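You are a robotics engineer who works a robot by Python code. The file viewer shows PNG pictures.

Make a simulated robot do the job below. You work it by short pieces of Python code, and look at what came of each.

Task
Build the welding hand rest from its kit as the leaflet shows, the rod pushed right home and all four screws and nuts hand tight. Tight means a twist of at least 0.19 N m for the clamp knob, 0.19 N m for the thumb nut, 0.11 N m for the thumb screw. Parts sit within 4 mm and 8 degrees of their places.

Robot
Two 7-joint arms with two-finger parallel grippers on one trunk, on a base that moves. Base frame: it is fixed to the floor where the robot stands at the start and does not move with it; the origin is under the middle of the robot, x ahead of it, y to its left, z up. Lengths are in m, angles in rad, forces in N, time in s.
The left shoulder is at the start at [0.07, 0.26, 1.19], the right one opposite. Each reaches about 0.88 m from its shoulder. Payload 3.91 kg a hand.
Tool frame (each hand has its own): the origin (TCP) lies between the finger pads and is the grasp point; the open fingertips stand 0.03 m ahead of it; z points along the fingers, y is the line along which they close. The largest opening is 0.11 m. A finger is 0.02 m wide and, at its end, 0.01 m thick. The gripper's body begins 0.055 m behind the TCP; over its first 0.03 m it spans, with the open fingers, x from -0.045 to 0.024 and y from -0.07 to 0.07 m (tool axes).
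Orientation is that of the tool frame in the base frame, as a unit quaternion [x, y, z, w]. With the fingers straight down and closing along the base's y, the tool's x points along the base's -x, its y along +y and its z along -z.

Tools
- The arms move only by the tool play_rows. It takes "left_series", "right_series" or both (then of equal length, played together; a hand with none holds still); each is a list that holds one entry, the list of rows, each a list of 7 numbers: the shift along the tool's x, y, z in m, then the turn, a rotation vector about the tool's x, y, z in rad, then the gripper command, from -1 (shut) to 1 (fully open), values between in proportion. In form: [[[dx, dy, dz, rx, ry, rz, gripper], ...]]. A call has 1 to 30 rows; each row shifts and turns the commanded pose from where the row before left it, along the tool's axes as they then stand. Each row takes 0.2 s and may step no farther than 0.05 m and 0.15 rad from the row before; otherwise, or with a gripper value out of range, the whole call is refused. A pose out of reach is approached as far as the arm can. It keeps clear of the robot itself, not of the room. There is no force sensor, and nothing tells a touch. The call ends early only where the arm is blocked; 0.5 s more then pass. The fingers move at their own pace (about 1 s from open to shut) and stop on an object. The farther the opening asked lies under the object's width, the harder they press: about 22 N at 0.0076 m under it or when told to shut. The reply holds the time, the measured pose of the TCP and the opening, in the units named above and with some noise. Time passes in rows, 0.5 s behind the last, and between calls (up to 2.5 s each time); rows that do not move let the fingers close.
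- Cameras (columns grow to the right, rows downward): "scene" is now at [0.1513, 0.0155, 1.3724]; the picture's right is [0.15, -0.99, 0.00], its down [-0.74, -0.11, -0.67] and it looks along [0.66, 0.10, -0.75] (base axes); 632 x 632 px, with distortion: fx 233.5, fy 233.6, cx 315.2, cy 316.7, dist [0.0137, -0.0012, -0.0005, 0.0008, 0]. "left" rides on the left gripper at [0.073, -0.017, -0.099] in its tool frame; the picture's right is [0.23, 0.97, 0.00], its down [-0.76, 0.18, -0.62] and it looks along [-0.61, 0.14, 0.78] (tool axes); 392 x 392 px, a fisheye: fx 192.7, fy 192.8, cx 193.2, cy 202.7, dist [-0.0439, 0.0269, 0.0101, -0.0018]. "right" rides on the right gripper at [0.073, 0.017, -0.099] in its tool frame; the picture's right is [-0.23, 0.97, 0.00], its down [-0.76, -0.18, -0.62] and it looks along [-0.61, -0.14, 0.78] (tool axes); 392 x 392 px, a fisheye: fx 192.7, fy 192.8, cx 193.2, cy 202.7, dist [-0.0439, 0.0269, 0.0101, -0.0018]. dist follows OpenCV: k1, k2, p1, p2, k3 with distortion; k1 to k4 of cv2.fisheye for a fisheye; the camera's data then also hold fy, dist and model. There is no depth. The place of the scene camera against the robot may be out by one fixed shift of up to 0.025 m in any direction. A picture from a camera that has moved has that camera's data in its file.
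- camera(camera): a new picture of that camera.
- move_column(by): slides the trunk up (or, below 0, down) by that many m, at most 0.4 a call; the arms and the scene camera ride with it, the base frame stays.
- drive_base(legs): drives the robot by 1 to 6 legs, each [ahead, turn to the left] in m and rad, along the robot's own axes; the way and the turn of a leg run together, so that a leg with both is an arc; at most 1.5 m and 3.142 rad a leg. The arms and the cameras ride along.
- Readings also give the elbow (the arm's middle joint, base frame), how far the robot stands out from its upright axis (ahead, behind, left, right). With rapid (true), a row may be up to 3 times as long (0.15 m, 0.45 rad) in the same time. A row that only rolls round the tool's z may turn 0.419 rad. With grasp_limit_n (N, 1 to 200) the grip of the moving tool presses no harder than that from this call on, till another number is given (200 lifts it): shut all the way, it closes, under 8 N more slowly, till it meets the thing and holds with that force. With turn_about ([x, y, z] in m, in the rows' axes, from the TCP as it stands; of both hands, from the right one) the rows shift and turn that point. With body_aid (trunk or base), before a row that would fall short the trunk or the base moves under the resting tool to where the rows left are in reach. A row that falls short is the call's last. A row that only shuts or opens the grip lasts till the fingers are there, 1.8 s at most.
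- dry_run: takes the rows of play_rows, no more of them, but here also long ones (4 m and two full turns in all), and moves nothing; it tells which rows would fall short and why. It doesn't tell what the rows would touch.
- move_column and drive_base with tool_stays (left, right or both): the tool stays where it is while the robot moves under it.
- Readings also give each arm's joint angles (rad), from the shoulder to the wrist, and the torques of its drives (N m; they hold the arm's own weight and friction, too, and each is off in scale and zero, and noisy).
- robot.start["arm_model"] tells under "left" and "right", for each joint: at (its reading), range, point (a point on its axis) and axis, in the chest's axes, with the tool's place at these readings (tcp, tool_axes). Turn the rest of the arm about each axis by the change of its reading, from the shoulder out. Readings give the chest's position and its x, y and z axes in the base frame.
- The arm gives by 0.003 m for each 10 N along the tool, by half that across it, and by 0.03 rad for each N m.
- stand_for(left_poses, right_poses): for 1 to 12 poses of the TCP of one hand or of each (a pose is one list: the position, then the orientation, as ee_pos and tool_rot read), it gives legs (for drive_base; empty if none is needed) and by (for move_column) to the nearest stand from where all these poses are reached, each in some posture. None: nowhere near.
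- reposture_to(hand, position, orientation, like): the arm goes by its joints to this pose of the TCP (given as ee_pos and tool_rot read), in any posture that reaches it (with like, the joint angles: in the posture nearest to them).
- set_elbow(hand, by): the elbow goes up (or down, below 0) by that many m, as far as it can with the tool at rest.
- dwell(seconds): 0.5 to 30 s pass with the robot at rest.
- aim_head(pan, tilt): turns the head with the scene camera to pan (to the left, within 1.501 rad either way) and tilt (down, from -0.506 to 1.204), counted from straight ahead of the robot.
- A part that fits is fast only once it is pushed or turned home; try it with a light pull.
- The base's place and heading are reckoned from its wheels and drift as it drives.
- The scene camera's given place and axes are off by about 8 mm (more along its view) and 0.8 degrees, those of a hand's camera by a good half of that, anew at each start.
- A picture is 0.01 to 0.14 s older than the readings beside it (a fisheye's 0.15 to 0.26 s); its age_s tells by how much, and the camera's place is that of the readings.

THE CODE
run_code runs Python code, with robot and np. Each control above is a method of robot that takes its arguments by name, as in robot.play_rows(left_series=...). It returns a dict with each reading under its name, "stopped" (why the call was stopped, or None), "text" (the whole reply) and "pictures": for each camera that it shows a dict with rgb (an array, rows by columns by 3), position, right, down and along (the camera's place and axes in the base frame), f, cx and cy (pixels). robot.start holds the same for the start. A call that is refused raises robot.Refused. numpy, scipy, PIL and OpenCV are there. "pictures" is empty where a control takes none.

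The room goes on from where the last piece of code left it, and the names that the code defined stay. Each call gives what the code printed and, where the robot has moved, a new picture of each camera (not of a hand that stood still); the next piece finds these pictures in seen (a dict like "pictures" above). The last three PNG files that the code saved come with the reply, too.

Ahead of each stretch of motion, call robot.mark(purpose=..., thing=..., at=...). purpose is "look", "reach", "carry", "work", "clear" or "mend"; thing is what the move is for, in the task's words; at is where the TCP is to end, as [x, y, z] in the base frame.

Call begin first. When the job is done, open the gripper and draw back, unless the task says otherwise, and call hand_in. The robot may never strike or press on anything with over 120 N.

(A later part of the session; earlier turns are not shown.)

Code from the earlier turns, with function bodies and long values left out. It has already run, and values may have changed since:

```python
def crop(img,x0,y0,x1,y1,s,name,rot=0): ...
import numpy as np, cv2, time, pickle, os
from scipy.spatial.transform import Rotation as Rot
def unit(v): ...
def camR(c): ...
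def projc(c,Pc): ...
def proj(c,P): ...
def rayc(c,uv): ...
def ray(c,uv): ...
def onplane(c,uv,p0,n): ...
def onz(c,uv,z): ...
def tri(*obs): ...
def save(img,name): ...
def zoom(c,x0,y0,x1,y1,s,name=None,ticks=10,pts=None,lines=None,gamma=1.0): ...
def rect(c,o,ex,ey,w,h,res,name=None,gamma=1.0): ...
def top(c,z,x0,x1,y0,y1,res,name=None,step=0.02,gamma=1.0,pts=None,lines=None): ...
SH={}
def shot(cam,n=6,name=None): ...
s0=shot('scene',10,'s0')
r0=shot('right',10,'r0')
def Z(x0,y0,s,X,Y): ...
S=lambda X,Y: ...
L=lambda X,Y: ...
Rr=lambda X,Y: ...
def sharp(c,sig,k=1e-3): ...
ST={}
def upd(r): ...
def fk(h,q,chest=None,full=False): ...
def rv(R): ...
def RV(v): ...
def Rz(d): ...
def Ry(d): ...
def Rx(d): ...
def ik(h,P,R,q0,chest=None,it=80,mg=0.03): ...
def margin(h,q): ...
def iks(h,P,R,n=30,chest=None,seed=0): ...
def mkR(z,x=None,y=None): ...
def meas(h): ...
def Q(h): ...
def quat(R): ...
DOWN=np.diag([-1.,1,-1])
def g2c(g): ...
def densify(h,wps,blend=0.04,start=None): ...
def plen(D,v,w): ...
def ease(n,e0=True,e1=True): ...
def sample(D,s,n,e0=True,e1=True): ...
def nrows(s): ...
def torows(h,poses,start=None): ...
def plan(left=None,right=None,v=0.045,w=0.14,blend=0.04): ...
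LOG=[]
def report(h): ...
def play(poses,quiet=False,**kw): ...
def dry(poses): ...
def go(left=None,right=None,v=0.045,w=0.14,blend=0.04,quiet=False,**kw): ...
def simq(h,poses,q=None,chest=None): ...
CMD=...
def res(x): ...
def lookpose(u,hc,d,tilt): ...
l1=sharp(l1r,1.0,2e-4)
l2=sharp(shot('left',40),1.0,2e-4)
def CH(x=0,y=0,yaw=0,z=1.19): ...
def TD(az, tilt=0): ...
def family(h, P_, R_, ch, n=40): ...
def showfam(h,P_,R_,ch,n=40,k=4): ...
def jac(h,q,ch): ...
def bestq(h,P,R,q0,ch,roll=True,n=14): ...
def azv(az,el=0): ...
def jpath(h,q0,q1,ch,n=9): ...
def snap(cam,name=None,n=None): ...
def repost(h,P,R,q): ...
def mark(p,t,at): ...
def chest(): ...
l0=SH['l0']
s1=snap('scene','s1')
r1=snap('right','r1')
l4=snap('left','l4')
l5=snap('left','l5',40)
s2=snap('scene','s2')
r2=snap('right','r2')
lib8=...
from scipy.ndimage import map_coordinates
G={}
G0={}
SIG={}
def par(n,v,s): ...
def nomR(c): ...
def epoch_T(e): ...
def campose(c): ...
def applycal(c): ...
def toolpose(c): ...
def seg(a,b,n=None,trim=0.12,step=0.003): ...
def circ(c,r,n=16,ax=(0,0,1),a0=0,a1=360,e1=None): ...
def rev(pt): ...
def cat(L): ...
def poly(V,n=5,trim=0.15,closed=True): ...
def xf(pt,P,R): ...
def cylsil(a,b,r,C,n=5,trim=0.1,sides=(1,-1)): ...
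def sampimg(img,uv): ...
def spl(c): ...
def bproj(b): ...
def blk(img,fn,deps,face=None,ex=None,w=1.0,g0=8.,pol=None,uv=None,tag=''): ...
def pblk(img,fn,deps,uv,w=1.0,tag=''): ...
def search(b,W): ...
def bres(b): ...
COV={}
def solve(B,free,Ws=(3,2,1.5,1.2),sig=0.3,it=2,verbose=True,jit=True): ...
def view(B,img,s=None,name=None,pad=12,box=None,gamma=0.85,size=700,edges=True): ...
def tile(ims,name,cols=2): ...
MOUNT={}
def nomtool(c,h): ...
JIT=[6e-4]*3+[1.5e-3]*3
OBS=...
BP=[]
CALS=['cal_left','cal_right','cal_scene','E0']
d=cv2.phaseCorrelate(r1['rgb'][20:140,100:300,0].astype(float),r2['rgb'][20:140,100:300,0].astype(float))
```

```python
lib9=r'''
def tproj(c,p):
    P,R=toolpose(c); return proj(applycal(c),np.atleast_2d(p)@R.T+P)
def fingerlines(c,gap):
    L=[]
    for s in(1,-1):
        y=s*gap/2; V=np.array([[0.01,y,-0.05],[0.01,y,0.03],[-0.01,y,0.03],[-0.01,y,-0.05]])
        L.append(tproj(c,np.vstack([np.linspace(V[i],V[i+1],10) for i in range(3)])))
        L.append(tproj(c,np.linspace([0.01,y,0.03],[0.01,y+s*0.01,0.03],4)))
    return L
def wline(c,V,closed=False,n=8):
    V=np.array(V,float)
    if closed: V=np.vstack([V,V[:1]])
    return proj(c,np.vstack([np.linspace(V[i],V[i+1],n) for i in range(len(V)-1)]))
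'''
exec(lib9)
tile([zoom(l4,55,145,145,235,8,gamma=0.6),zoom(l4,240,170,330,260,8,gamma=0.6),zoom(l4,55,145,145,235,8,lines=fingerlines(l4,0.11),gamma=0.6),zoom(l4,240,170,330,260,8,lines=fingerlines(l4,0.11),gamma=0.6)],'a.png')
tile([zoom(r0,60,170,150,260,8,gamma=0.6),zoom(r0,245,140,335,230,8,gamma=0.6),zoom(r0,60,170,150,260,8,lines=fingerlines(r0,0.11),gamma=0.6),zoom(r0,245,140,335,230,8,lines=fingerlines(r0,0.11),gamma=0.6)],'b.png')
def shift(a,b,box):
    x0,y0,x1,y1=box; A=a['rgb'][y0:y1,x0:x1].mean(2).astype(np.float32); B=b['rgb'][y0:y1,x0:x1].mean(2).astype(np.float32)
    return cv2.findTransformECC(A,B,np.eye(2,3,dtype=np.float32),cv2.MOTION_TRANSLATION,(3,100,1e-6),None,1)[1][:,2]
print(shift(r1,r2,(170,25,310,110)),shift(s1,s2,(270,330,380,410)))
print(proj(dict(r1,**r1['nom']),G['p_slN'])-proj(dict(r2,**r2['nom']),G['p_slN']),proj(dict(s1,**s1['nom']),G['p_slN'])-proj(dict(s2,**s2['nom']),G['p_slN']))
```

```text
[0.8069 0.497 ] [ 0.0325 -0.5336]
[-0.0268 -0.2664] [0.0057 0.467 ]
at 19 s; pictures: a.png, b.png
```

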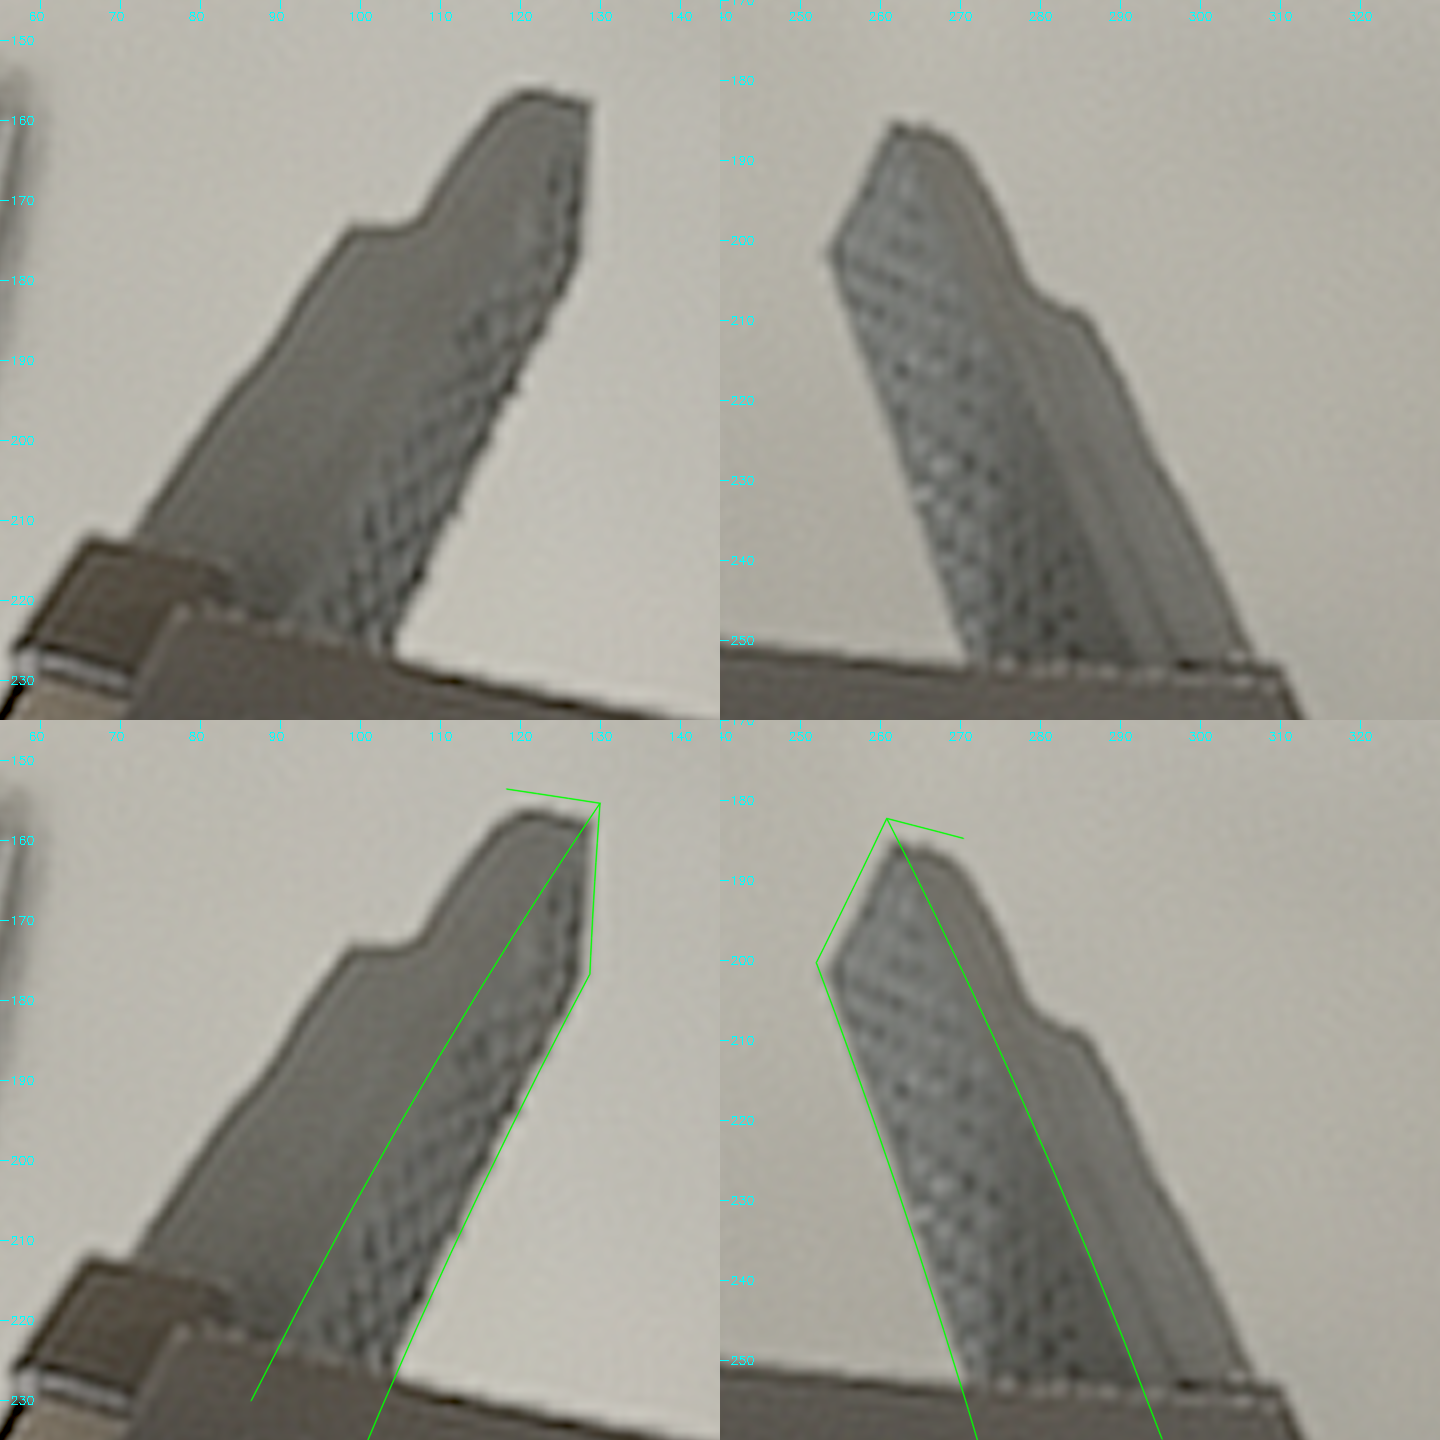

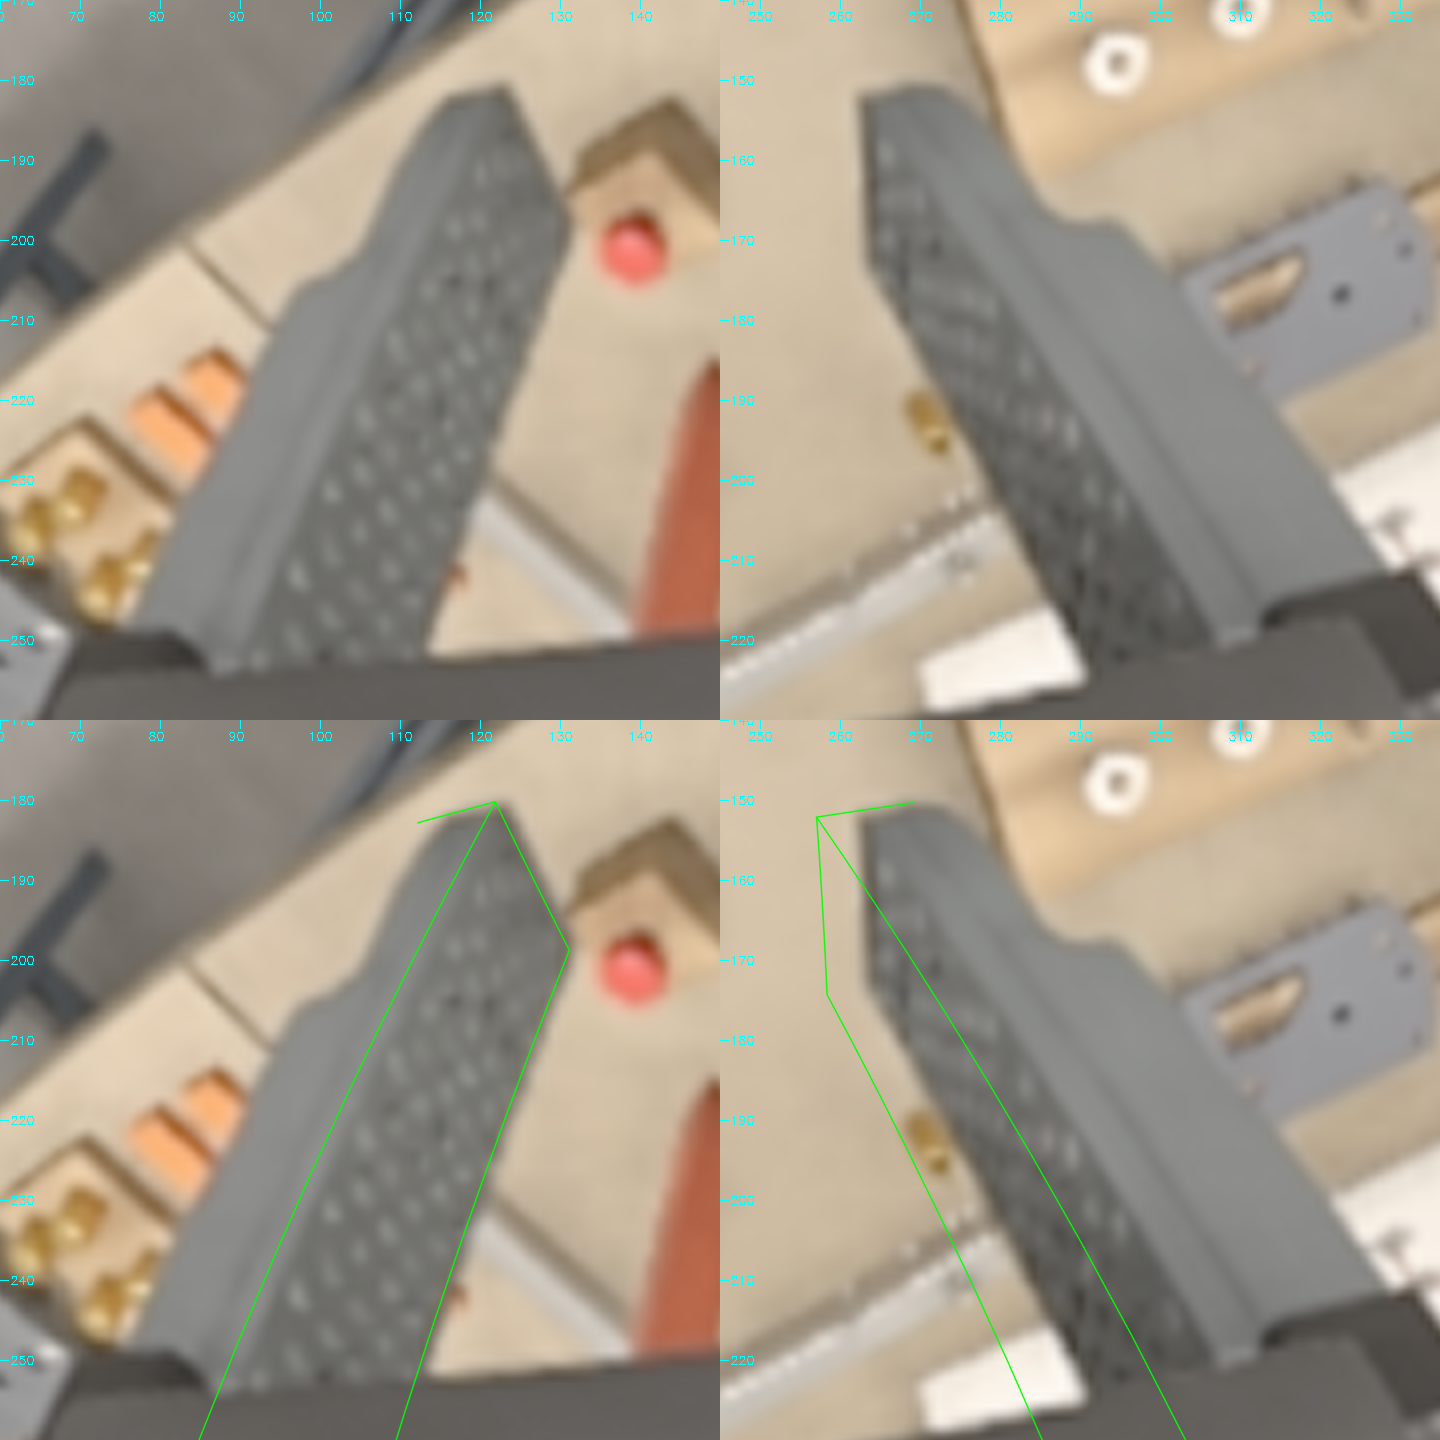

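```python
lib10=r'''
def settle(t=0.5): return upd(robot.dwell(seconds=t))
def report(h):
    P,R=meas(h); Pc,Rc,g=CMD[h]
    c=robot.camera(camera=h)['pictures'][h]; Pn,Rn=nomtool(c,h)
    print(h,'P',Pn,'err mm',np.round((Pn-Pc)*1000,1),'(read',np.round((P-Pc)*1000,1),') rot err deg',np.round(np.degrees(rv(Rn@Rc.T)),2),'gap',ST[h+'_finger_gap'],'\n   q',np.round(Q(h),2),'tq',np.array(ST[h+'_joint torques']))
def fingers(img,gap=None,sides=(1,-1),ex=None,far=True):
    c=SH[img]; h=c['cam']; gap=c['ST'][h+'_finger_gap'] if gap is None else gap
    def fn(c):
        hw,tz,dy=G['fing']; L=[]
        for s in sides:
            y=s*(gap/2+dy); L+=[seg([hw,y,tz],[-hw,y,tz],5,0.2),seg([hw,y+s*0.002,tz],[hw,y+s*0.005,tz],2,0)]
            if far: L.append(seg([-hw,y,tz-0.004],[-hw,y,tz-0.045],8,0))
        return xf(cat(L),*toolpose(c))
    return blk(img,fn,['fing'],tag='fing',ex=ex)
def baseF():
    x,y,z,a=G['base']; return np.array([x,y,z]),RV([0,0,a])
def R4(k): return Rz(90*k)
def m_plate(c):
    h,cs,dep=G['baseS'][:3]; L=[]; rr=((h-cs)**2+dep**2)/(2*dep); an=np.degrees(np.arcsin((h-cs)/rr))*0.85
    for k in range(4):
        for pt in(seg([h,-h,0],[h,-h+cs,0],4,0.2),seg([h,h-cs,0],[h,h,0],4,0.2),rev(circ([h-dep+rr,0,0],rr,6,a0=180-an,a1=180+an,e1=[1,0,0]))): L.append(xf(pt,0,R4(k)))
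    return xf(cat(L),*baseF())
def m_slots(ks):
    def fn(c):
        r0,r1,hw=G['slot']
        return xf(cat([xf(poly([[r0,-hw,0],[r1,-hw,0],[r1,hw,0],[r0,hw,0]],[5,1,5,1],0.2),0,R4(k)) for k in ks]),*baseF())
    return fn
def sq(h,z=0): return [[h,-h,z],[h,h,z],[-h,h,z],[-h,-h,z]]
def m_sockin(c):
    so,si,sh=G['sock']; return xf(poly(sq(si,sh),3,0.25),*baseF())
def boxsil(P,R,hx,hy,z0,z1,C,n=5,trim=0.15,near=False):
    """the long silhouette edges of a square bar along its z"""
    l=R.T@(C-P); cs=np.array([[hx,hy],[-hx,hy],[-hx,-hy],[hx,-hy]]); d=-l[:2]/np.linalg.norm(l[:2]); v=cs-l[:2]
    an=np.arctan2(d[0]*v[:,1]-d[1]*v[:,0],v@d); a=cs[an.argmin()]; b=cs[an.argmax()]
    return xf(cat([seg([*a,z0],[*a,z1],n,trim),seg([*b,z1],[*b,z0],n,trim)]),P,R)
def m_socksil(c):
    so,si,sh=G['sock']; return boxsil(*baseF(),so,so,0,sh,c['_C'],5,0.15)
def F4(n):
    x,y,z,a=G[n][:4]; return np.array([x,y,z]),RV([0,0,a])
def l_disc(parts='osl'):
    r,hs,r0,r1,hw=G['discS']; L=[]
    if 'o' in parts: L.append(circ([0,0,0],r,28))
    if 's' in parts: L.append(rev(poly(sq(hs),3,0.25)))
    if 'l' in parts: L+=[xf(rev(poly([[r0,-hw,0],[r1,-hw,0],[r1,hw,0],[r0,hw,0]],[2,1,2,1],0.35)),0,R4(k)) for k in range(4)]
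    return cat(L)
def m_circle(n,r):
    return lambda c:circ(G[n][:3],G[r][0],16)
def hidden_by_hand(uv,P,c):
    if c['cam']=='scene': return np.zeros(len(uv),bool)
    Pt,Rt=toolpose(c); C=Rt.T@(c['_C']-Pt); D=(P-Pt)@Rt-C; g=c['ST'][c['cam']+'_finger_gap']/2; m=0.0012; out=np.zeros(len(P),bool)
    boxes=[([-0.045,-0.075,-0.09],[0.024+m,0.075,-0.053])]
    for s in(1,-1):
        for t,z in((0.010,0.030),(0.0165,0.005)):
            ys=sorted([s*(g-m*0.5),s*(g+t+m)]); boxes.append(([-0.0105-m,ys[0],-0.06],[0.0105+m,ys[1],z+m]))
    for lo,hi in boxes:
        with np.errstate(all='ignore'): t0=(np.array(lo)-C)/D; t1=(np.array(hi)-C)/D
        a=np.minimum(t0,t1).max(1); b=np.maximum(t0,t1).min(1); out|=(a<b)&(a>0)&(a<0.995)
    return out
HH=hidden_by_hand
'''
exec(lib10)
settle(); old=l5; l5=snap('left','l5',40); r2=snap('right','r2',12); s2=snap('scene','s2'); report('left'); report('right')
print(shift(old,l5,(105,80,290,150)))
par('fing',[0.0102,0.030,0],[5e-4,4e-4,2e-4])
BF=[fingers('l4'),fingers('r0'),fingers('r2')]
solve(BP+BF,CALS+['fing']+['p_'+k for k in OBS],Ws=(6,4,2,1.2))
tile([view(BF,'l4',size=1400),view(BF,'r2',size=1400)],'a.png',1)
```

```text
left P [0.4049 0.3073 0.99  ] err mm [-0.1  0.3 -0. ] (read [ 1.1 -0.5  0. ] ) rot err deg [-0.17  0.15  0.11] gap 0.1101 
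   q [ 1.44  1.17 -1.96  2.29 -1.21 -0.36  0.03] tq [13.17  1.78  8.49  2.42 -0.01  0.09  0.  ]
right P [ 0.4505 -0.2999  1.0492] err mm [ 0.5  0.1 -0.8] (read [ 1.1 -0.1  0.4] ) rot err deg [ 0.18 -0.02 -0.09] gap 0.1099 
   q [ 0.42  0.75 -0.49  2.04 -0.95 -0.37  1.08] tq [14.76  7.15  6.75  4.47  1.53  0.51 -0.03]
[-0.2529 -0.013 ]
cal_left   [-1.76 -3.08 -5.48  3.15 -0.68 -2.64] +- [0.3  0.47 0.58 2.74 1.77 1.25]
cal_right  [-0.34 -1.16  1.71 -3.71  5.98  0.13] +- [0.3  0.39 0.55 2.33 1.91 0.94]
cal_scene  [ 6.71 -2.24 18.52 -0.94 -6.58  4.78] +- [3.18 3.15 1.83 4.49 4.34 2.66]
E0         [ 0.17 -3.08  4.53 -0.02 -0.03  0.05] +- [1.09 1.22 1.87 0.3  0.3  0.29]
fing       [ 9.48 29.78  0.26] +- [0.07 0.39 0.18]
p_nutA     [351.8  306.91 853.6 ] +- [0.82 0.72 1.11]
p_nutB     [360.42 261.45 853.61] +- [0.79 0.73 1.06]
p_washA    [436.83 257.29 850.07] +- [0.71 0.74 1.06]
p_washB    [451.69 209.67 849.77] +- [0.71 0.78 1.01]
p_ckH      [569.26 329.54 834.77] +- [0.97 0.8  1.57]
p_slN      [512.62 -29.72 831.55] +- [0.84 0.93 0.92]
p_slL      [559.08   7.83 831.44] +- [0.91 1.06 1.15]
p_slR      [551.12 -75.73 830.87] +- [1.1  1.07 1.18]
p_slF      [595.97 -38.16 830.96] +- [0.95 1.07 0.99]
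p_pinT     [ 515.18 -214.47  873.98] +- [1.02 0.9  0.92]
p_leafBR   [733.13 152.81 825.01] +- [1.94 1.49 2.09]
p_leafBL   [617.73 557.34 822.76] +- [2.15 2.42 3.08]
at 20 s; pictures: scene, a.png
```

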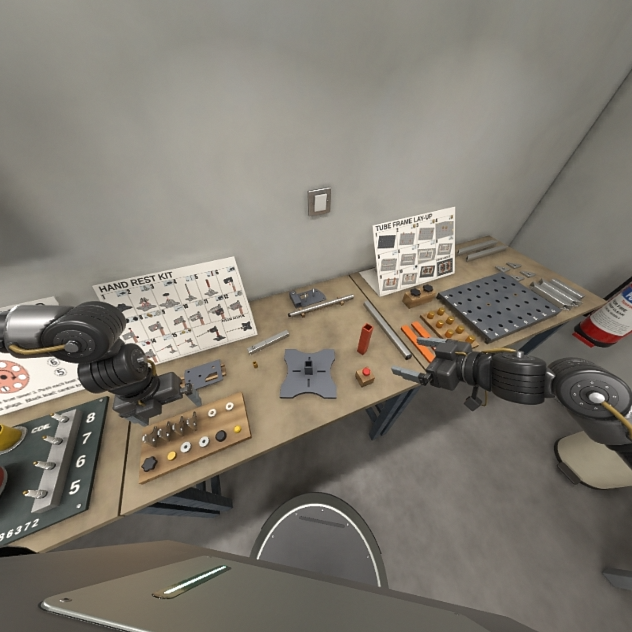

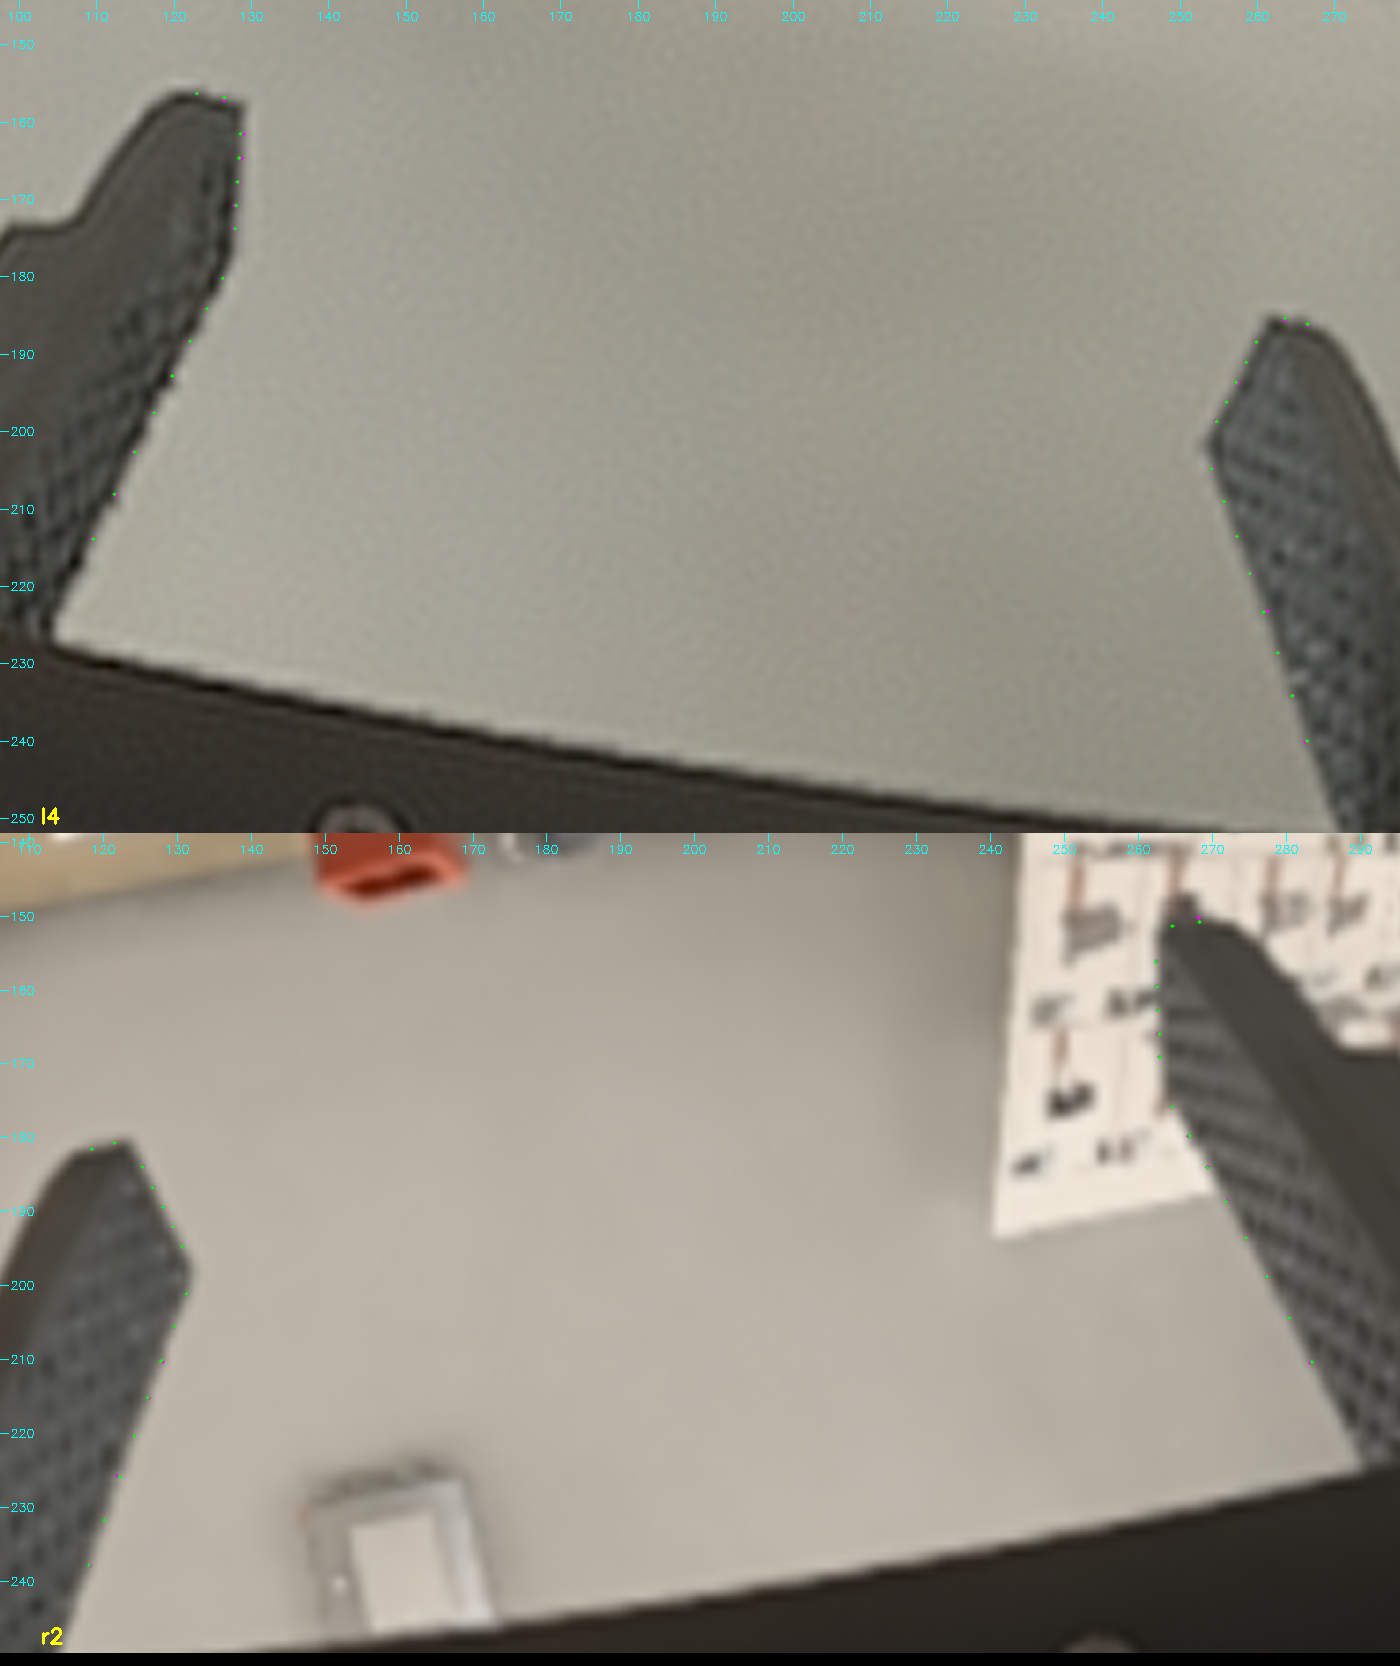

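```python
cen=(G['p_slN']+G['p_slF']+G['p_slL']+G['p_slR'])/4
par('base',[*cen,np.radians(-5.6)],[0.02,0.02,0.02,0.1]); par('baseS',[0.09,0.041,0.0165],0.01); par('slot',[0.0275,0.0565,0.0022],0.005); par('sock',[0.0125,0.0102,0.06],[0.002,0.002,0.02])
print(onz(r0,(209,202.8),0.89),onz(s1,(308,363.8),0.89),tri((r0,(209.3,202.8)),(s1,(308,363.8)),(r2,(256,100.9))))
G['sock'][2]=tri((r0,(209.3,202.8)),(s1,(308,363.8)),(r2,(256,100.9)))[0][2]-cen[2]
dc=tri((s0,S(371,224)),(l0,L(831,755)),(r0,Rr(1004,413)))[0]
par('disc',[*dc,np.radians(14)],[0.02,0.02,0.02,0.2]); par('discS',[0.038,0.0108,0.016,0.028,0.0022],0.004)
par('nutR',0.0135,0.004); par('washR',0.011,0.004)
for k in('nutA','nutB','washA','washB'): par(k,G['p_'+k],0.02)
BE=[]
for i in('r0','s1','r2','l5','l0'): BE.append(blk(i,m_plate,['base','baseS'],ex=HH,face=25,tag='plate'))
for i,ks in(('r0',(1,2,3)),('s1',(1,2,3)),('r2',(0,2,3)),('l5',(0,1,2)),('l0',(0,1,2))): BE.append(blk(i,m_slots(ks),['base','slot'],pol=[-1,-1,-1],tag='slots',w=0.7))
for i in('r0','s1'): BE.append(blk(i,m_sockin,['base','sock'],pol=[-1,-1,-1],tag='sockin',w=0.7))
for i in('r2','l5'): BE.append(blk(i,m_socksil,['base','sock'],tag='socksil'))
for i in('s0','r0','l0','l5','s1'):
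    BE.append(blk(i,lambda c:xf(l_disc('os'),*F4('disc')),['disc','discS'],ex=HH,face=25,tag='disc'))
    for k in('nutA','nutB','washA','washB'): BE.append(blk(i,m_circle(k,k[:-1]+'R'),[k,k[:-1]+'R'],ex=HH,pol=[0.5,0.7,1],tag=k,w=0.7))
BP2=[b for b in BP if b['tag'] in('ckH','pinT','leafBR','leafBL')]
for b in BP2: b['w']*=0.6
FREE=CALS+['fing','base','baseS','slot','sock','disc','discS','nutR','washR','nutA','nutB','washA','washB','p_ckH','p_pinT','p_leafBR','p_leafBL']
solve(BE,FREE[5:-4],Ws=(2.5,1.5),jit=False,verbose=False)
BALL=BE+BF+BP2
solve(BALL,FREE,Ws=(1.5,1.2,1.0),verbose=2)
for n in G:
    if n.startswith('j_'): print(n,np.round(G[n]*1000,2))
```

```text
[ 0.5461 -0.0342  0.89  ] [ 0.5497 -0.0333  0.89  ] (array([ 0.5555, -0.0337,  0.8793]), array([0.2403, 0.1645, 0.0536]))
cal_left   [-1.93 -2.74 -5.74  4.77  0.25 -3.95] +- [0.23 0.36 0.54 1.73 1.35 1.11]
cal_right  [-0.32 -1.1   1.52 -3.53  5.78 -0.03] +- [0.25 0.34 0.52 1.74 1.58 0.87]
cal_scene  [ 7.19 -1.65 16.49 -0.45 -5.61  8.16] +- [1.43 1.78 1.27 2.62 2.18 1.81]
E0         [-0.67 -1.77  2.19  0.01 -0.06  0.  ] +- [0.84 0.91 1.37 0.29 0.29 0.28]
fing       [ 9.48 29.73  0.31] +- [0.07 0.39 0.17]
base       [554.87 -34.15 829.88 -99.94] +- [0.64 0.59 0.71 1.73]
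baseS      [90.02 40.87 17.8 ] +- [0.15 0.65 0.19]
slot       [28.22 55.9   2.89] +- [0.36 0.37 0.13]
sock       [12.51  9.37 49.51] +- [0.12 0.28 0.67]
disc       [533.07 443.48 836.92 299.63] +- [ 0.72  0.77  1.   25.74]
discS      [37.64 10.48 16.   28.    2.2 ] +- [0.12 0.12 4.   4.   4.  ]
nutR       [12.55] +- [0.08]
washR      [11.16] +- [0.08]
nutA       [351.5  307.52 854.22] +- [0.63 0.61 0.76]
nutB       [360.29 262.18 853.82] +- [0.6  0.59 0.73]
washA      [436.76 257.72 850.31] +- [0.57 0.59 0.75]
washB      [451.71 209.99 850.13] +- [0.56 0.59 0.73]
p_ckH      [569.95 330.07 834.19] +- [1.06 0.8  1.76]
p_pinT     [ 515.2  -214.94  873.18] +- [1.02 0.91 1.07]
p_leafBR   [733.81 152.22 824.06] +- [2.88 1.91 2.91]
p_leafBL   [618.96 557.99 822.31] +- [3.01 3.52 4.15]
  r0 plate 56/56 0.25 | slots 36/36 0.15 | sockin 12/12 0.15 | disc 33/40 0.23 | nutA 16/16 0.08 | nutB 16/16 0.07 | washA 16/16 0.08 | washB 16/16 0.18 | fing 30/30 0.15 | ckH 2/2 0.03 | pinT 2/2 0.34 | leafBR 2/2 0.14 | leafBL 2/2 0.17
  s1 plate 56/56 0.27 | slots 36/36 0.15 | sockin 12/12 0.08 | disc 35/40 0.23 | nutA 16/16 0.15 | nutB 16/16 0.13 | washA 16/16 0.11 | washB 16/16 0.11 | ckH 2/2 0.09 | pinT 2/2 0.36 | leafBR 2/2 0.09 | leafBL 2/2 0.19
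  r2 plate 52/56 0.12 | slots 36/36 0.11 | socksil 9/10 0.14 | fing 29/30 0.17 | pinT 2/2 0.31 | leafBR 2/2 0.16 | leafBL 2/2 0.05
  l5 plate 43/56 0.32 | slots 36/36 0.19 | socksil 10/10 0.13 | disc 23/40 0.23 | nutA 16/16 0.16 | nutB 16/16 0.12 | washA 16/16 0.15 | washB 16/16 0.21 | ckH 2/2 0.06 | pinT 2/2 0.19
  l0 plate 47/56 0.29 | slots 36/36 0.17 | disc 40/40 0.30 | nutA 16/16 0.15 | nutB 16/16 0.14 | washA 16/16 0.10 | washB 16/16 0.13 | ckH 2/2 0.11 | leafBR 2/2 0.15 | leafBL 2/2 0.21
  s0 disc 36/40 0.17 | nutA 16/16 0.14 | nutB 16/16 0.13 | washA 16/16 0.12 | washB 16/16 0.13 | ckH 2/2 0.08 | leafBR 2/2 0.09 | leafBL 2/2 0.04
  l4 fing 30/30 0.20
j_s0 [-0.15 -0.22  0.07  0.12  0.36 -0.18]
j_l0 [ 0.22 -0.09 -0.03  0.35 -0.96 -0.05]
j_r0 [-0.1   0.24 -0.02 -0.77 -0.56  0.95]
j_l5 [ 0.32 -0.06  0.71  0.77 -0.56  0.81]
j_s1 [ 0.22  0.16 -0.09 -0.05 -0.33  0.15]
j_r2 [-0.51 -0.04 -0.64 -0.74  0.79  0.89]
j_l4 [-0.  0.  0.  0.  0. -0.]
at 20 s; pictures: none, as the robot has not moved
```

```python
for n in('s0','l0','r0','s1','s2','r2','l5'): applycal(SH[n])
# board corners
bc={'FR':{'s0':S(958,371),'l0':L(150,563),'l5':Z(95,75,7,1424,380),'s1':Z(130,350,8,891,340),'r2':Z(170,20,7,981,541)},
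'NR':{'s0':S(968,712),'l0':L(88,212),'r0':Rr(581,181),'s1':Z(130,350,8,962,686),'r2':Z(170,20,7,1258,402)},
'FL':{'s0':S(187,468),'l0':L(934,443),'l5':Z(95,75,7,80,62),'s1':Z(130,350,8,104,626)},
'NL':{'s0':S(70,848),'l0':L(909,48),'s1':Z(130,350,8,74,1060)}}
BC={k:tri(*[(SH[i],uv) for i,uv in o.items()]) for k,o in bc.items()}
for k in BC: print(k,BC[k])
d=BC['FR'][0]-BC['FL'][0]+BC['NR'][0]-BC['NL'][0]; yawB=np.arctan2(d[1],d[0])+np.pi/2; print(np.degrees(yawB))
vB=np.array([np.cos(yawB),np.sin(yawB),0]); uB=np.array([vB[1],-vB[0],0])
toes=[onz(l5,Z(95,75,7,*p),0.842) for p in((231,134),(412,152),(599,186),(789,226))]; print(np.array(toes),[t@uB for t in toes])
ims=[]
for i,k in(('s0',3),('r0',3),('r2',3),('s0',0),('l5',0),('s1',0)):
    o=toes[k]-vB*0.075+uB*0.0015; o[2]=0.905
    im=np.ascontiguousarray(rect(SH[i],o,vB,[0,0,-1],0.09,0.08,0.0002,gamma=0.8).astype(np.uint8))
    for t in range(0,90,10): cv2.line(im,(t*5,0),(t*5,8),(0,255,255)); cv2.putText(im,str(t-75),(t*5-8,20),0,0.4,(0,255,255))
    for t in range(5,80,10): cv2.line(im,(0,t*5),(8,t*5),(0,255,255)); cv2.putText(im,str(905-t),(10,t*5+4),0,0.4,(0,255,255))
    ims.append(im)
tile(ims,'a.png',3)
```

```text
FR (array([0.4986, 0.1822, 0.8357]), array([0.364 , 0.6362, 0.6972, 0.4816, 0.3556]))
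NR (array([0.3662, 0.1418, 0.8375]), array([0.1623, 0.3391, 0.8683, 0.3582, 0.3913]))
FL (array([0.4151, 0.449 , 0.8392]), array([0.5604, 0.2787, 0.357 , 0.2787]))
NL (array([0.2846, 0.4069, 0.8391]), array([0.2091, 0.1647, 0.2759]))
17.2459369073174
[[0.4146 0.4129 0.842 ]
 [0.4257 0.3797 0.842 ]
 [0.4357 0.3461 0.842 ]
 [0.4465 0.3124 0.842 ]] [np.float64(-0.2714311804505736), np.float64(-0.23638101175562176), np.float64(-0.20138038197198146), np.float64(-0.16601751706512777)]
at 20 s; pictures: a.png
```

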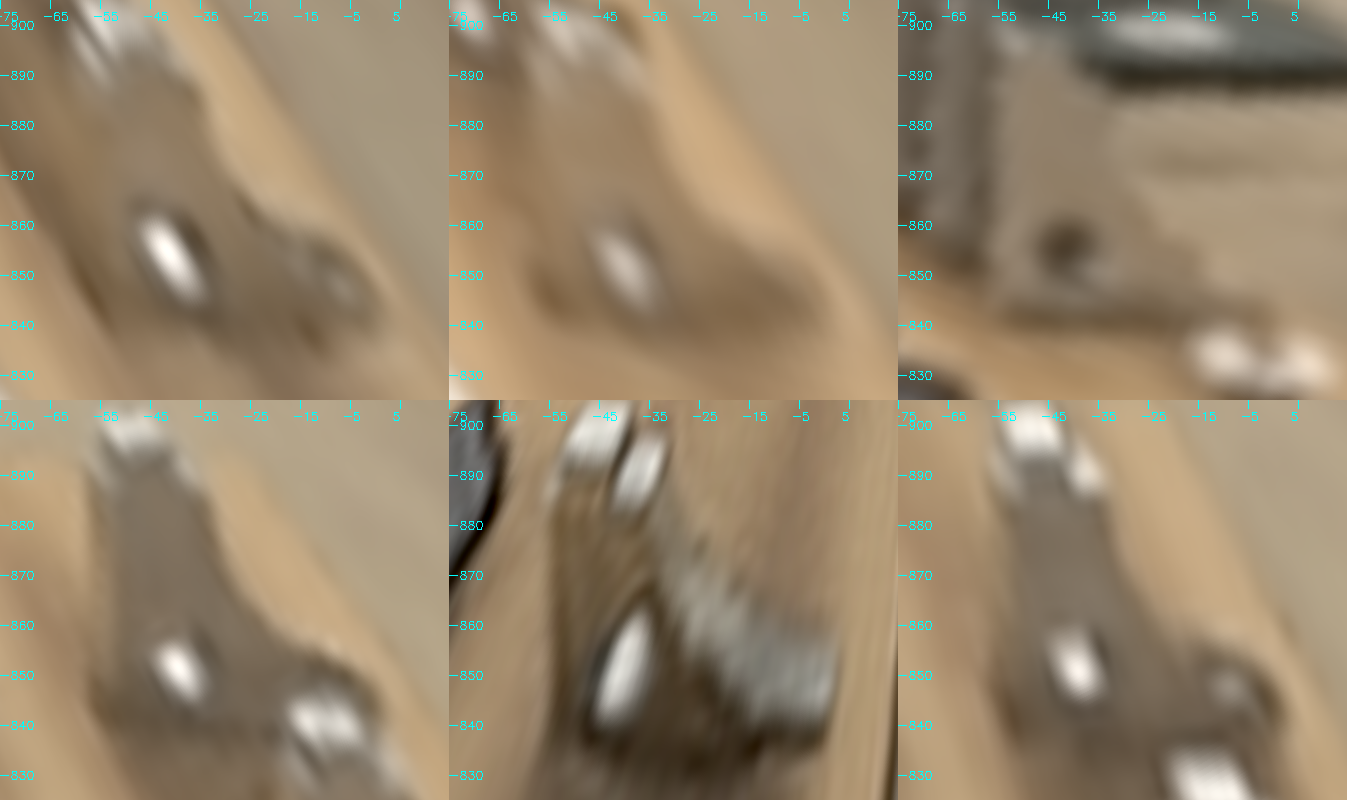

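```python
lib11=r'''
def l_gus(parts='bt'):
    t,Lf,H,tx0,tx1,th,toe,sw=G['gusS']; L=[]
    if 'b' in parts:
        s=np.linspace(0.12,0.94,9)[:,None]; A,Bz,C=np.array([sw,0,H]),np.array([sw+0.003,0,0.012]),np.array([Lf,0,toe])
        p=(1-s)**2*A+2*s*(1-s)*Bz+s*s*C; d=2*(1-s)*(Bz-A)+2*s*(C-Bz); d/=np.linalg.norm(d,axis=1)[:,None]
        L+=[(p+[0,-t/2,0],d),(p+[0,t/2,0],-d),seg([Lf,-t/2,toe],[Lf,t/2,toe],2,0.35)]
    if 't' in parts: L.append(poly([[tx0,-t/2,H+th],[tx1,-t/2,H+th],[tx1,t/2,H+th],[tx0,t/2,H+th]],[4,1,4,1],0.2))
    return cat(L)
def gusoutline():
    t,Lf,H,tx0,tx1,th,toe,sw=G['gusS']; s=np.linspace(0,1,7)[:,None]; A,Bz,C=np.array([sw,0,H]),np.array([sw+0.003,0,0.012]),np.array([Lf,0,toe])
    return np.vstack([[0,0,0],[0,0,H],[tx0,0,H],[tx0,0,H+th],[tx1,0,H+th],[tx1,0,H],(1-s)**2*A+2*s*(1-s)*Bz+s*s*C,[Lf,0,0]])
def safe(left=None,right=None,v=0.045,w=0.14,blend=0.04,st=0.5,quiet=False,**kw):
    pl=plan(left,right,v,w,blend); n=len(next(iter(pl.values()))); k=int(np.ceil(n/30)); idx=list(range(n-1,-1,-k))[::-1]
    t=robot.dry_run(**{h+'_series':[torows(h,[p[i] for i in idx])] for h,p in pl.items()})['text']
    if 'every row is in reach' not in t: raise RuntimeError('dry run: '+t)
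    r=play(pl,True,**kw)
    if 'out of reach' in r['text']: print(r['text'])
    if st: settle(st)
    if not quiet:
        for h in pl: report(h)
    return r
'''
exec(lib11)
par('gusS',[0.0035,0.055,0.05,0.0035,0.0145,0.007,0.005,0.021],[0.001,0.003,0.0,0.002,0.002,0.002,0.002,0.002]); par('zboard',0.8385,0.001)
def gusF(k):
    x,y,a=G['g%d'%k]; return np.array([x,y,G['zboard'][0]]),RV([0,0,a])
for k in range(4): par('g%d'%k,[*(toes[k]-vB*0.055)[:2],yawB],[0.005,0.005,0.02])
def gblk(i,k,parts='bt',**kw): return blk(i,lambda c:xf(l_gus(parts),*gusF(k)),['g%d'%k,'gusS','zboard'],ex=HH,g0=6,tag='g%d'%k,**kw)
BG=[gblk('l5',k,pol=[0,0.4,1]) for k in range(4)]+[gblk('l0',k,'t',pol=[0.5,0.7,1]) for k in range(4)]+[gblk(i,k,'t',pol=[0.5,0.7,1],w=0.5) for k in range(2) for i in('s0','s1')]
solve(BG,['g0','g1','g2','g3','gusS','zboard'],Ws=(3,2,1.2),jit=False)
tile([view(BG,'l5',size=800),view(BG,'l0',size=800)],'a.png')
```

```text
g0         [362.01 396.12 299.33] +- [ 0.97  0.35 11.15]
g1         [372.68 362.81 300.86] +- [0.97 0.34 7.79]
g2         [382.77 329.17 297.92] +- [0.98 0.34 5.71]
g3         [393.6  296.63 290.25] +- [0.99 0.35 6.83]
gusS       [ 4.56 55.92 50.    4.17 13.53  7.95  5.95 20.64] +- [0.09 1.03 0.   1.01 1.01 0.81 1.58 1.06]
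zboard     [838.71] +- [0.8]
  l5 g0 28/30 0.28 | g1 30/30 0.36 | g2 30/30 0.55 | g3 28/30 0.61
  l0 g0 10/10 0.42 | g1 10/10 0.41 | g2 10/10 0.36 | g3 10/10 0.44
  s0 g0 10/10 0.18 | g1 10/10 0.20
  s1 g0 10/10 0.12 | g1 10/10 0.13
at 20 s; pictures: a.png
```

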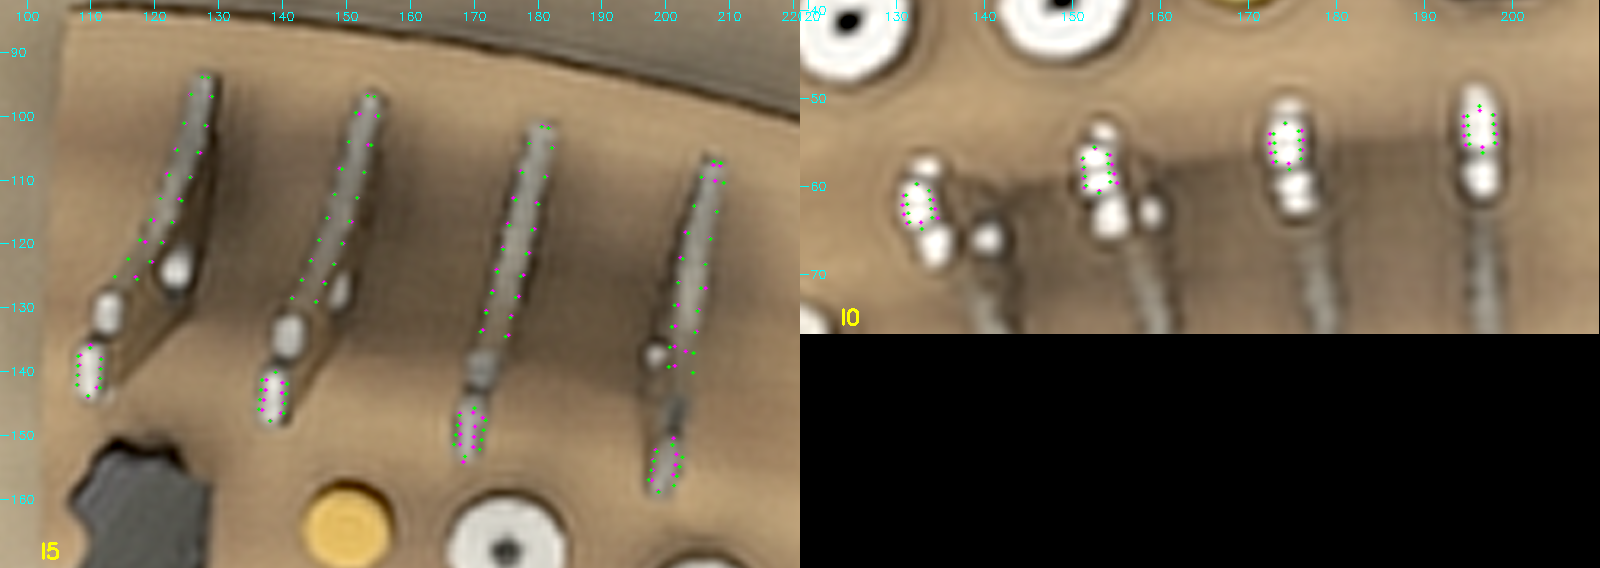

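```python
azB=17.15; GX=0.016; GZ=0.056  # TCP in the gusset's frame
def gpick(k,dz=0): 
    P_,R_=gusF(k); return P_+Rz(azB)@np.array([GX,0,GZ+dz])
mark('reach','gusset',gpick(3))
safe(left=[(gpick(3,0.04),TD(azB),0.022)],v=0.025)
l6=snap('left','l6')
B6=[fingers('l6',far=False)]+[gblk('l6',k,pol=[0,0.4,1]) for k in range(4)]
tile([view(B6,'l6',size=1000,edges=False)],'a.png',1)
```

```text
left P [0.4081 0.303  0.9357] err mm [-0.8  1.7  1. ] (read [-0.6 -0.   2.3] ) rot err deg [ 0.01 -0.12 -0.1 ] gap 0.0225 
   q [ 1.28  1.11 -1.97  2.14 -1.05 -0.46 -0.09] tq [14.71  3.76  8.31  3.43 -0.04  0.09 -0.02]
at 21 s; pictures: scene, left, a.png
```

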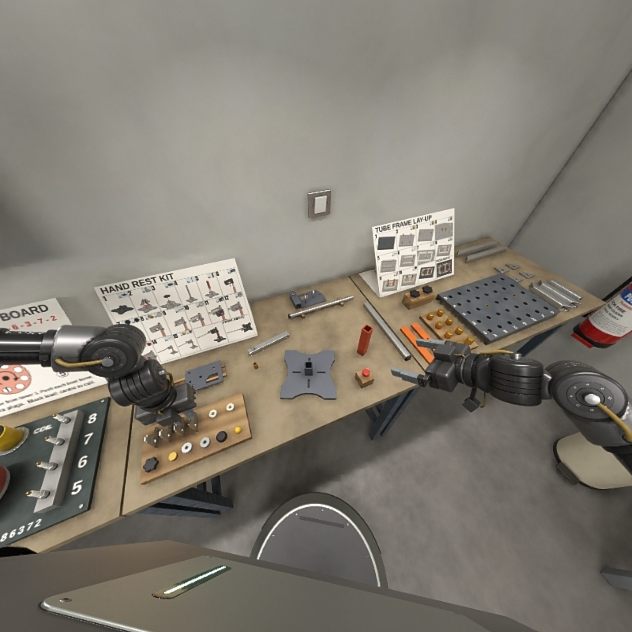

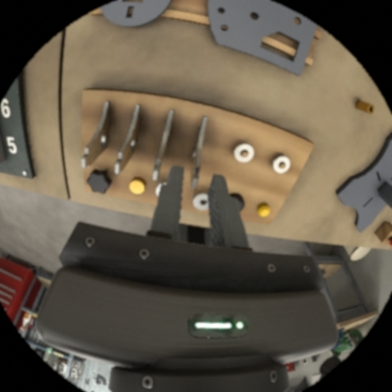

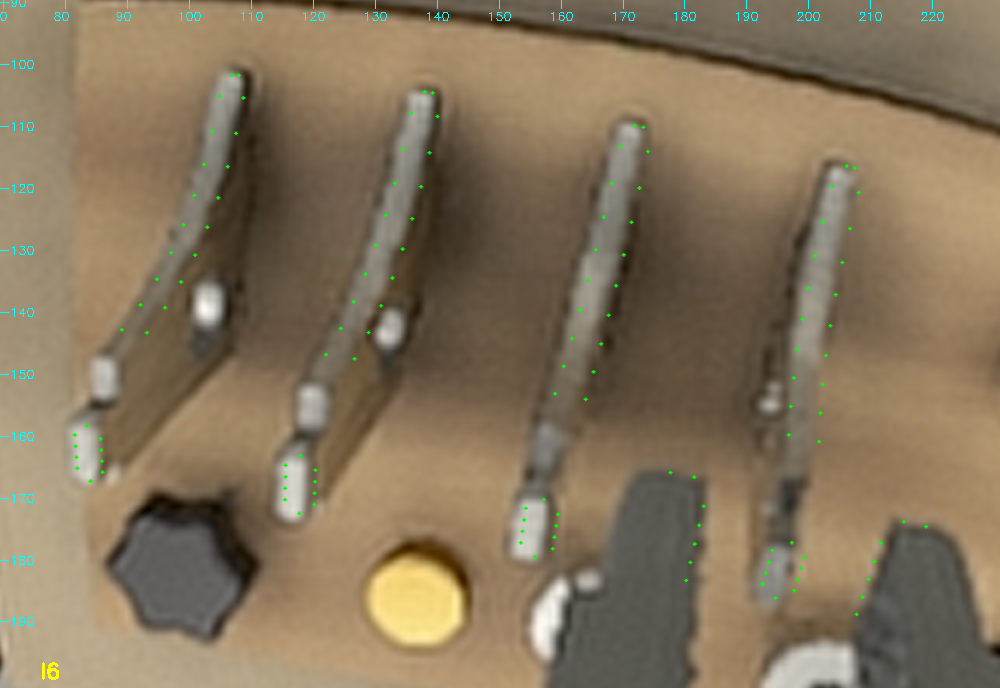

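```python
lib12=r'''
def setjit(img,s,r):
    if 'j_'+img not in G: par('j_'+img,np.zeros(6),0)
    SIG['j_'+img]=np.array([s]*3+[r]*3)
def cmp(img):
    c=SH[img]; h=c['cam']; Pc,Rc,_=c['CMD'][h]; Pv,Rv=toolpose(c); Pn,Rn=nomtool(c,h); st=c['ST']
    Pr=np.array(st[h+'_ee_pos']); Rr_=Rot.from_quat(st[h+'_tool_rot']).as_matrix()
    Pf,Rf=fk(h,np.array(st[h+'_joint angles']),(np.array(st['chest position']),np.array(st['chest axes']).T))
    f=lambda P,R:'%s %s'%(np.round((P-Pc)*1000,1),np.round(np.degrees(rv(R@Rc.T)),2))
    print(img,'vs cmd: seen',f(Pv,Rv),'| cam',f(Pn,Rn),'| read',f(Pr,Rr_),'| fk',f(Pf,Rf))
'''
exec(lib12)
JIT=[1e-3]*3+[1.5e-3]*3
for n in list(G):
    if n.startswith('j_'): setjit(n[2:],1e-3,1.5e-3)
def lm(i,which):
    B=[]
    for k in which:
        if k in('nutA','nutB','washA','washB'): B.append(blk(i,m_circle(k,k[:-1]+'R'),[k,k[:-1]+'R'],ex=HH,pol=[0.5,0.7,1],tag=k,w=0.7))
        if k=='disc': B.append(blk(i,lambda c:xf(l_disc('os'),*F4('disc')),['disc','discS'],ex=HH,face=25,tag='disc'))
        if k=='plate': B.append(blk(i,m_plate,['base','baseS'],ex=HH,face=25,tag='plate'))
    return B
B6+=lm('l6',['washA','washB','disc','plate'])
solve(B6,[],Ws=(3,2,1.2),verbose=2)
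BALL+=B6+BG; FREE+=['g0','g1','g2','g3','gusS','zboard']
solve(BALL,FREE,Ws=(1.2,1.0),verbose=False)
for n in CALS+['fing','base','g0','g1','g2','g3','gusS','zboard']: print(n,np.round(G[n]*1000,2))
for i in('l5','l6','r2'): cmp(i)
```

```text
l6 fing 14/14 0.47 | g0 29/30 0.51 | g1 30/30 0.37 | g2 28/30 0.43 | g3 29/30 0.55 | washA 16/16 0.13 | washB 16/16 0.29 | disc 10/40 0.37 | plate 31/56 0.32
cal_left [-1.99 -2.66 -5.72  5.98  0.27 -4.71]
cal_right [-0.19 -1.24  1.48 -4.2   5.01  0.05]
cal_scene [ 7.2  -1.45 16.61 -0.81 -5.48  8.22]
E0 [-0.94 -1.05  1.76  0.02 -0.06 -0.02]
fing [ 9.5  29.84  0.37]
base [ 554.63  -34.03  829.35 -101.09]
g0 [361.88 396.65 298.96]
g1 [372.31 363.44 296.68]
g2 [382.66 329.68 300.65]
g3 [393.23 296.81 296.39]
gusS [ 4.47 56.39 50.    3.97 13.1   7.44  6.19 21.  ]
zboard [838.83]
l5 vs cmd: seen [0.3 0.8 0.6] [-0.16  0.16  0.08] | cam [-0.1  0.3 -0. ] [-0.17  0.15  0.11] | read [ 1.1 -0.5  0. ] [-0.15  0.21  0.02] | fk [-0.2  0.3 -0.2] [-0.15  0.26  0.05]
l6 vs cmd: seen [0.  1.1 1.5] [ 0.1  -0.17 -0.  ] | cam [-0.8  1.7  1. ] [ 0.01 -0.12 -0.1 ] | read [-0.6 -0.   2.3] [-0.1  -0.13 -0.13] | fk [-0.5 -0.5  0.9] [-0.03 -0.22 -0.1 ]
r2 vs cmd: seen [-0.8  0.2 -2.2] [ 0.15  0.02 -0.05] | cam [ 0.5  0.1 -0.8] [ 0.18 -0.02 -0.09] | read [ 1.1 -0.1  0.4] [0.13 0.01 0.03] | fk [-0.5  0.2 -0.8] [ 0.17 -0.01 -0.08]
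at 21 s; pictures: none, as the robot has not moved
```

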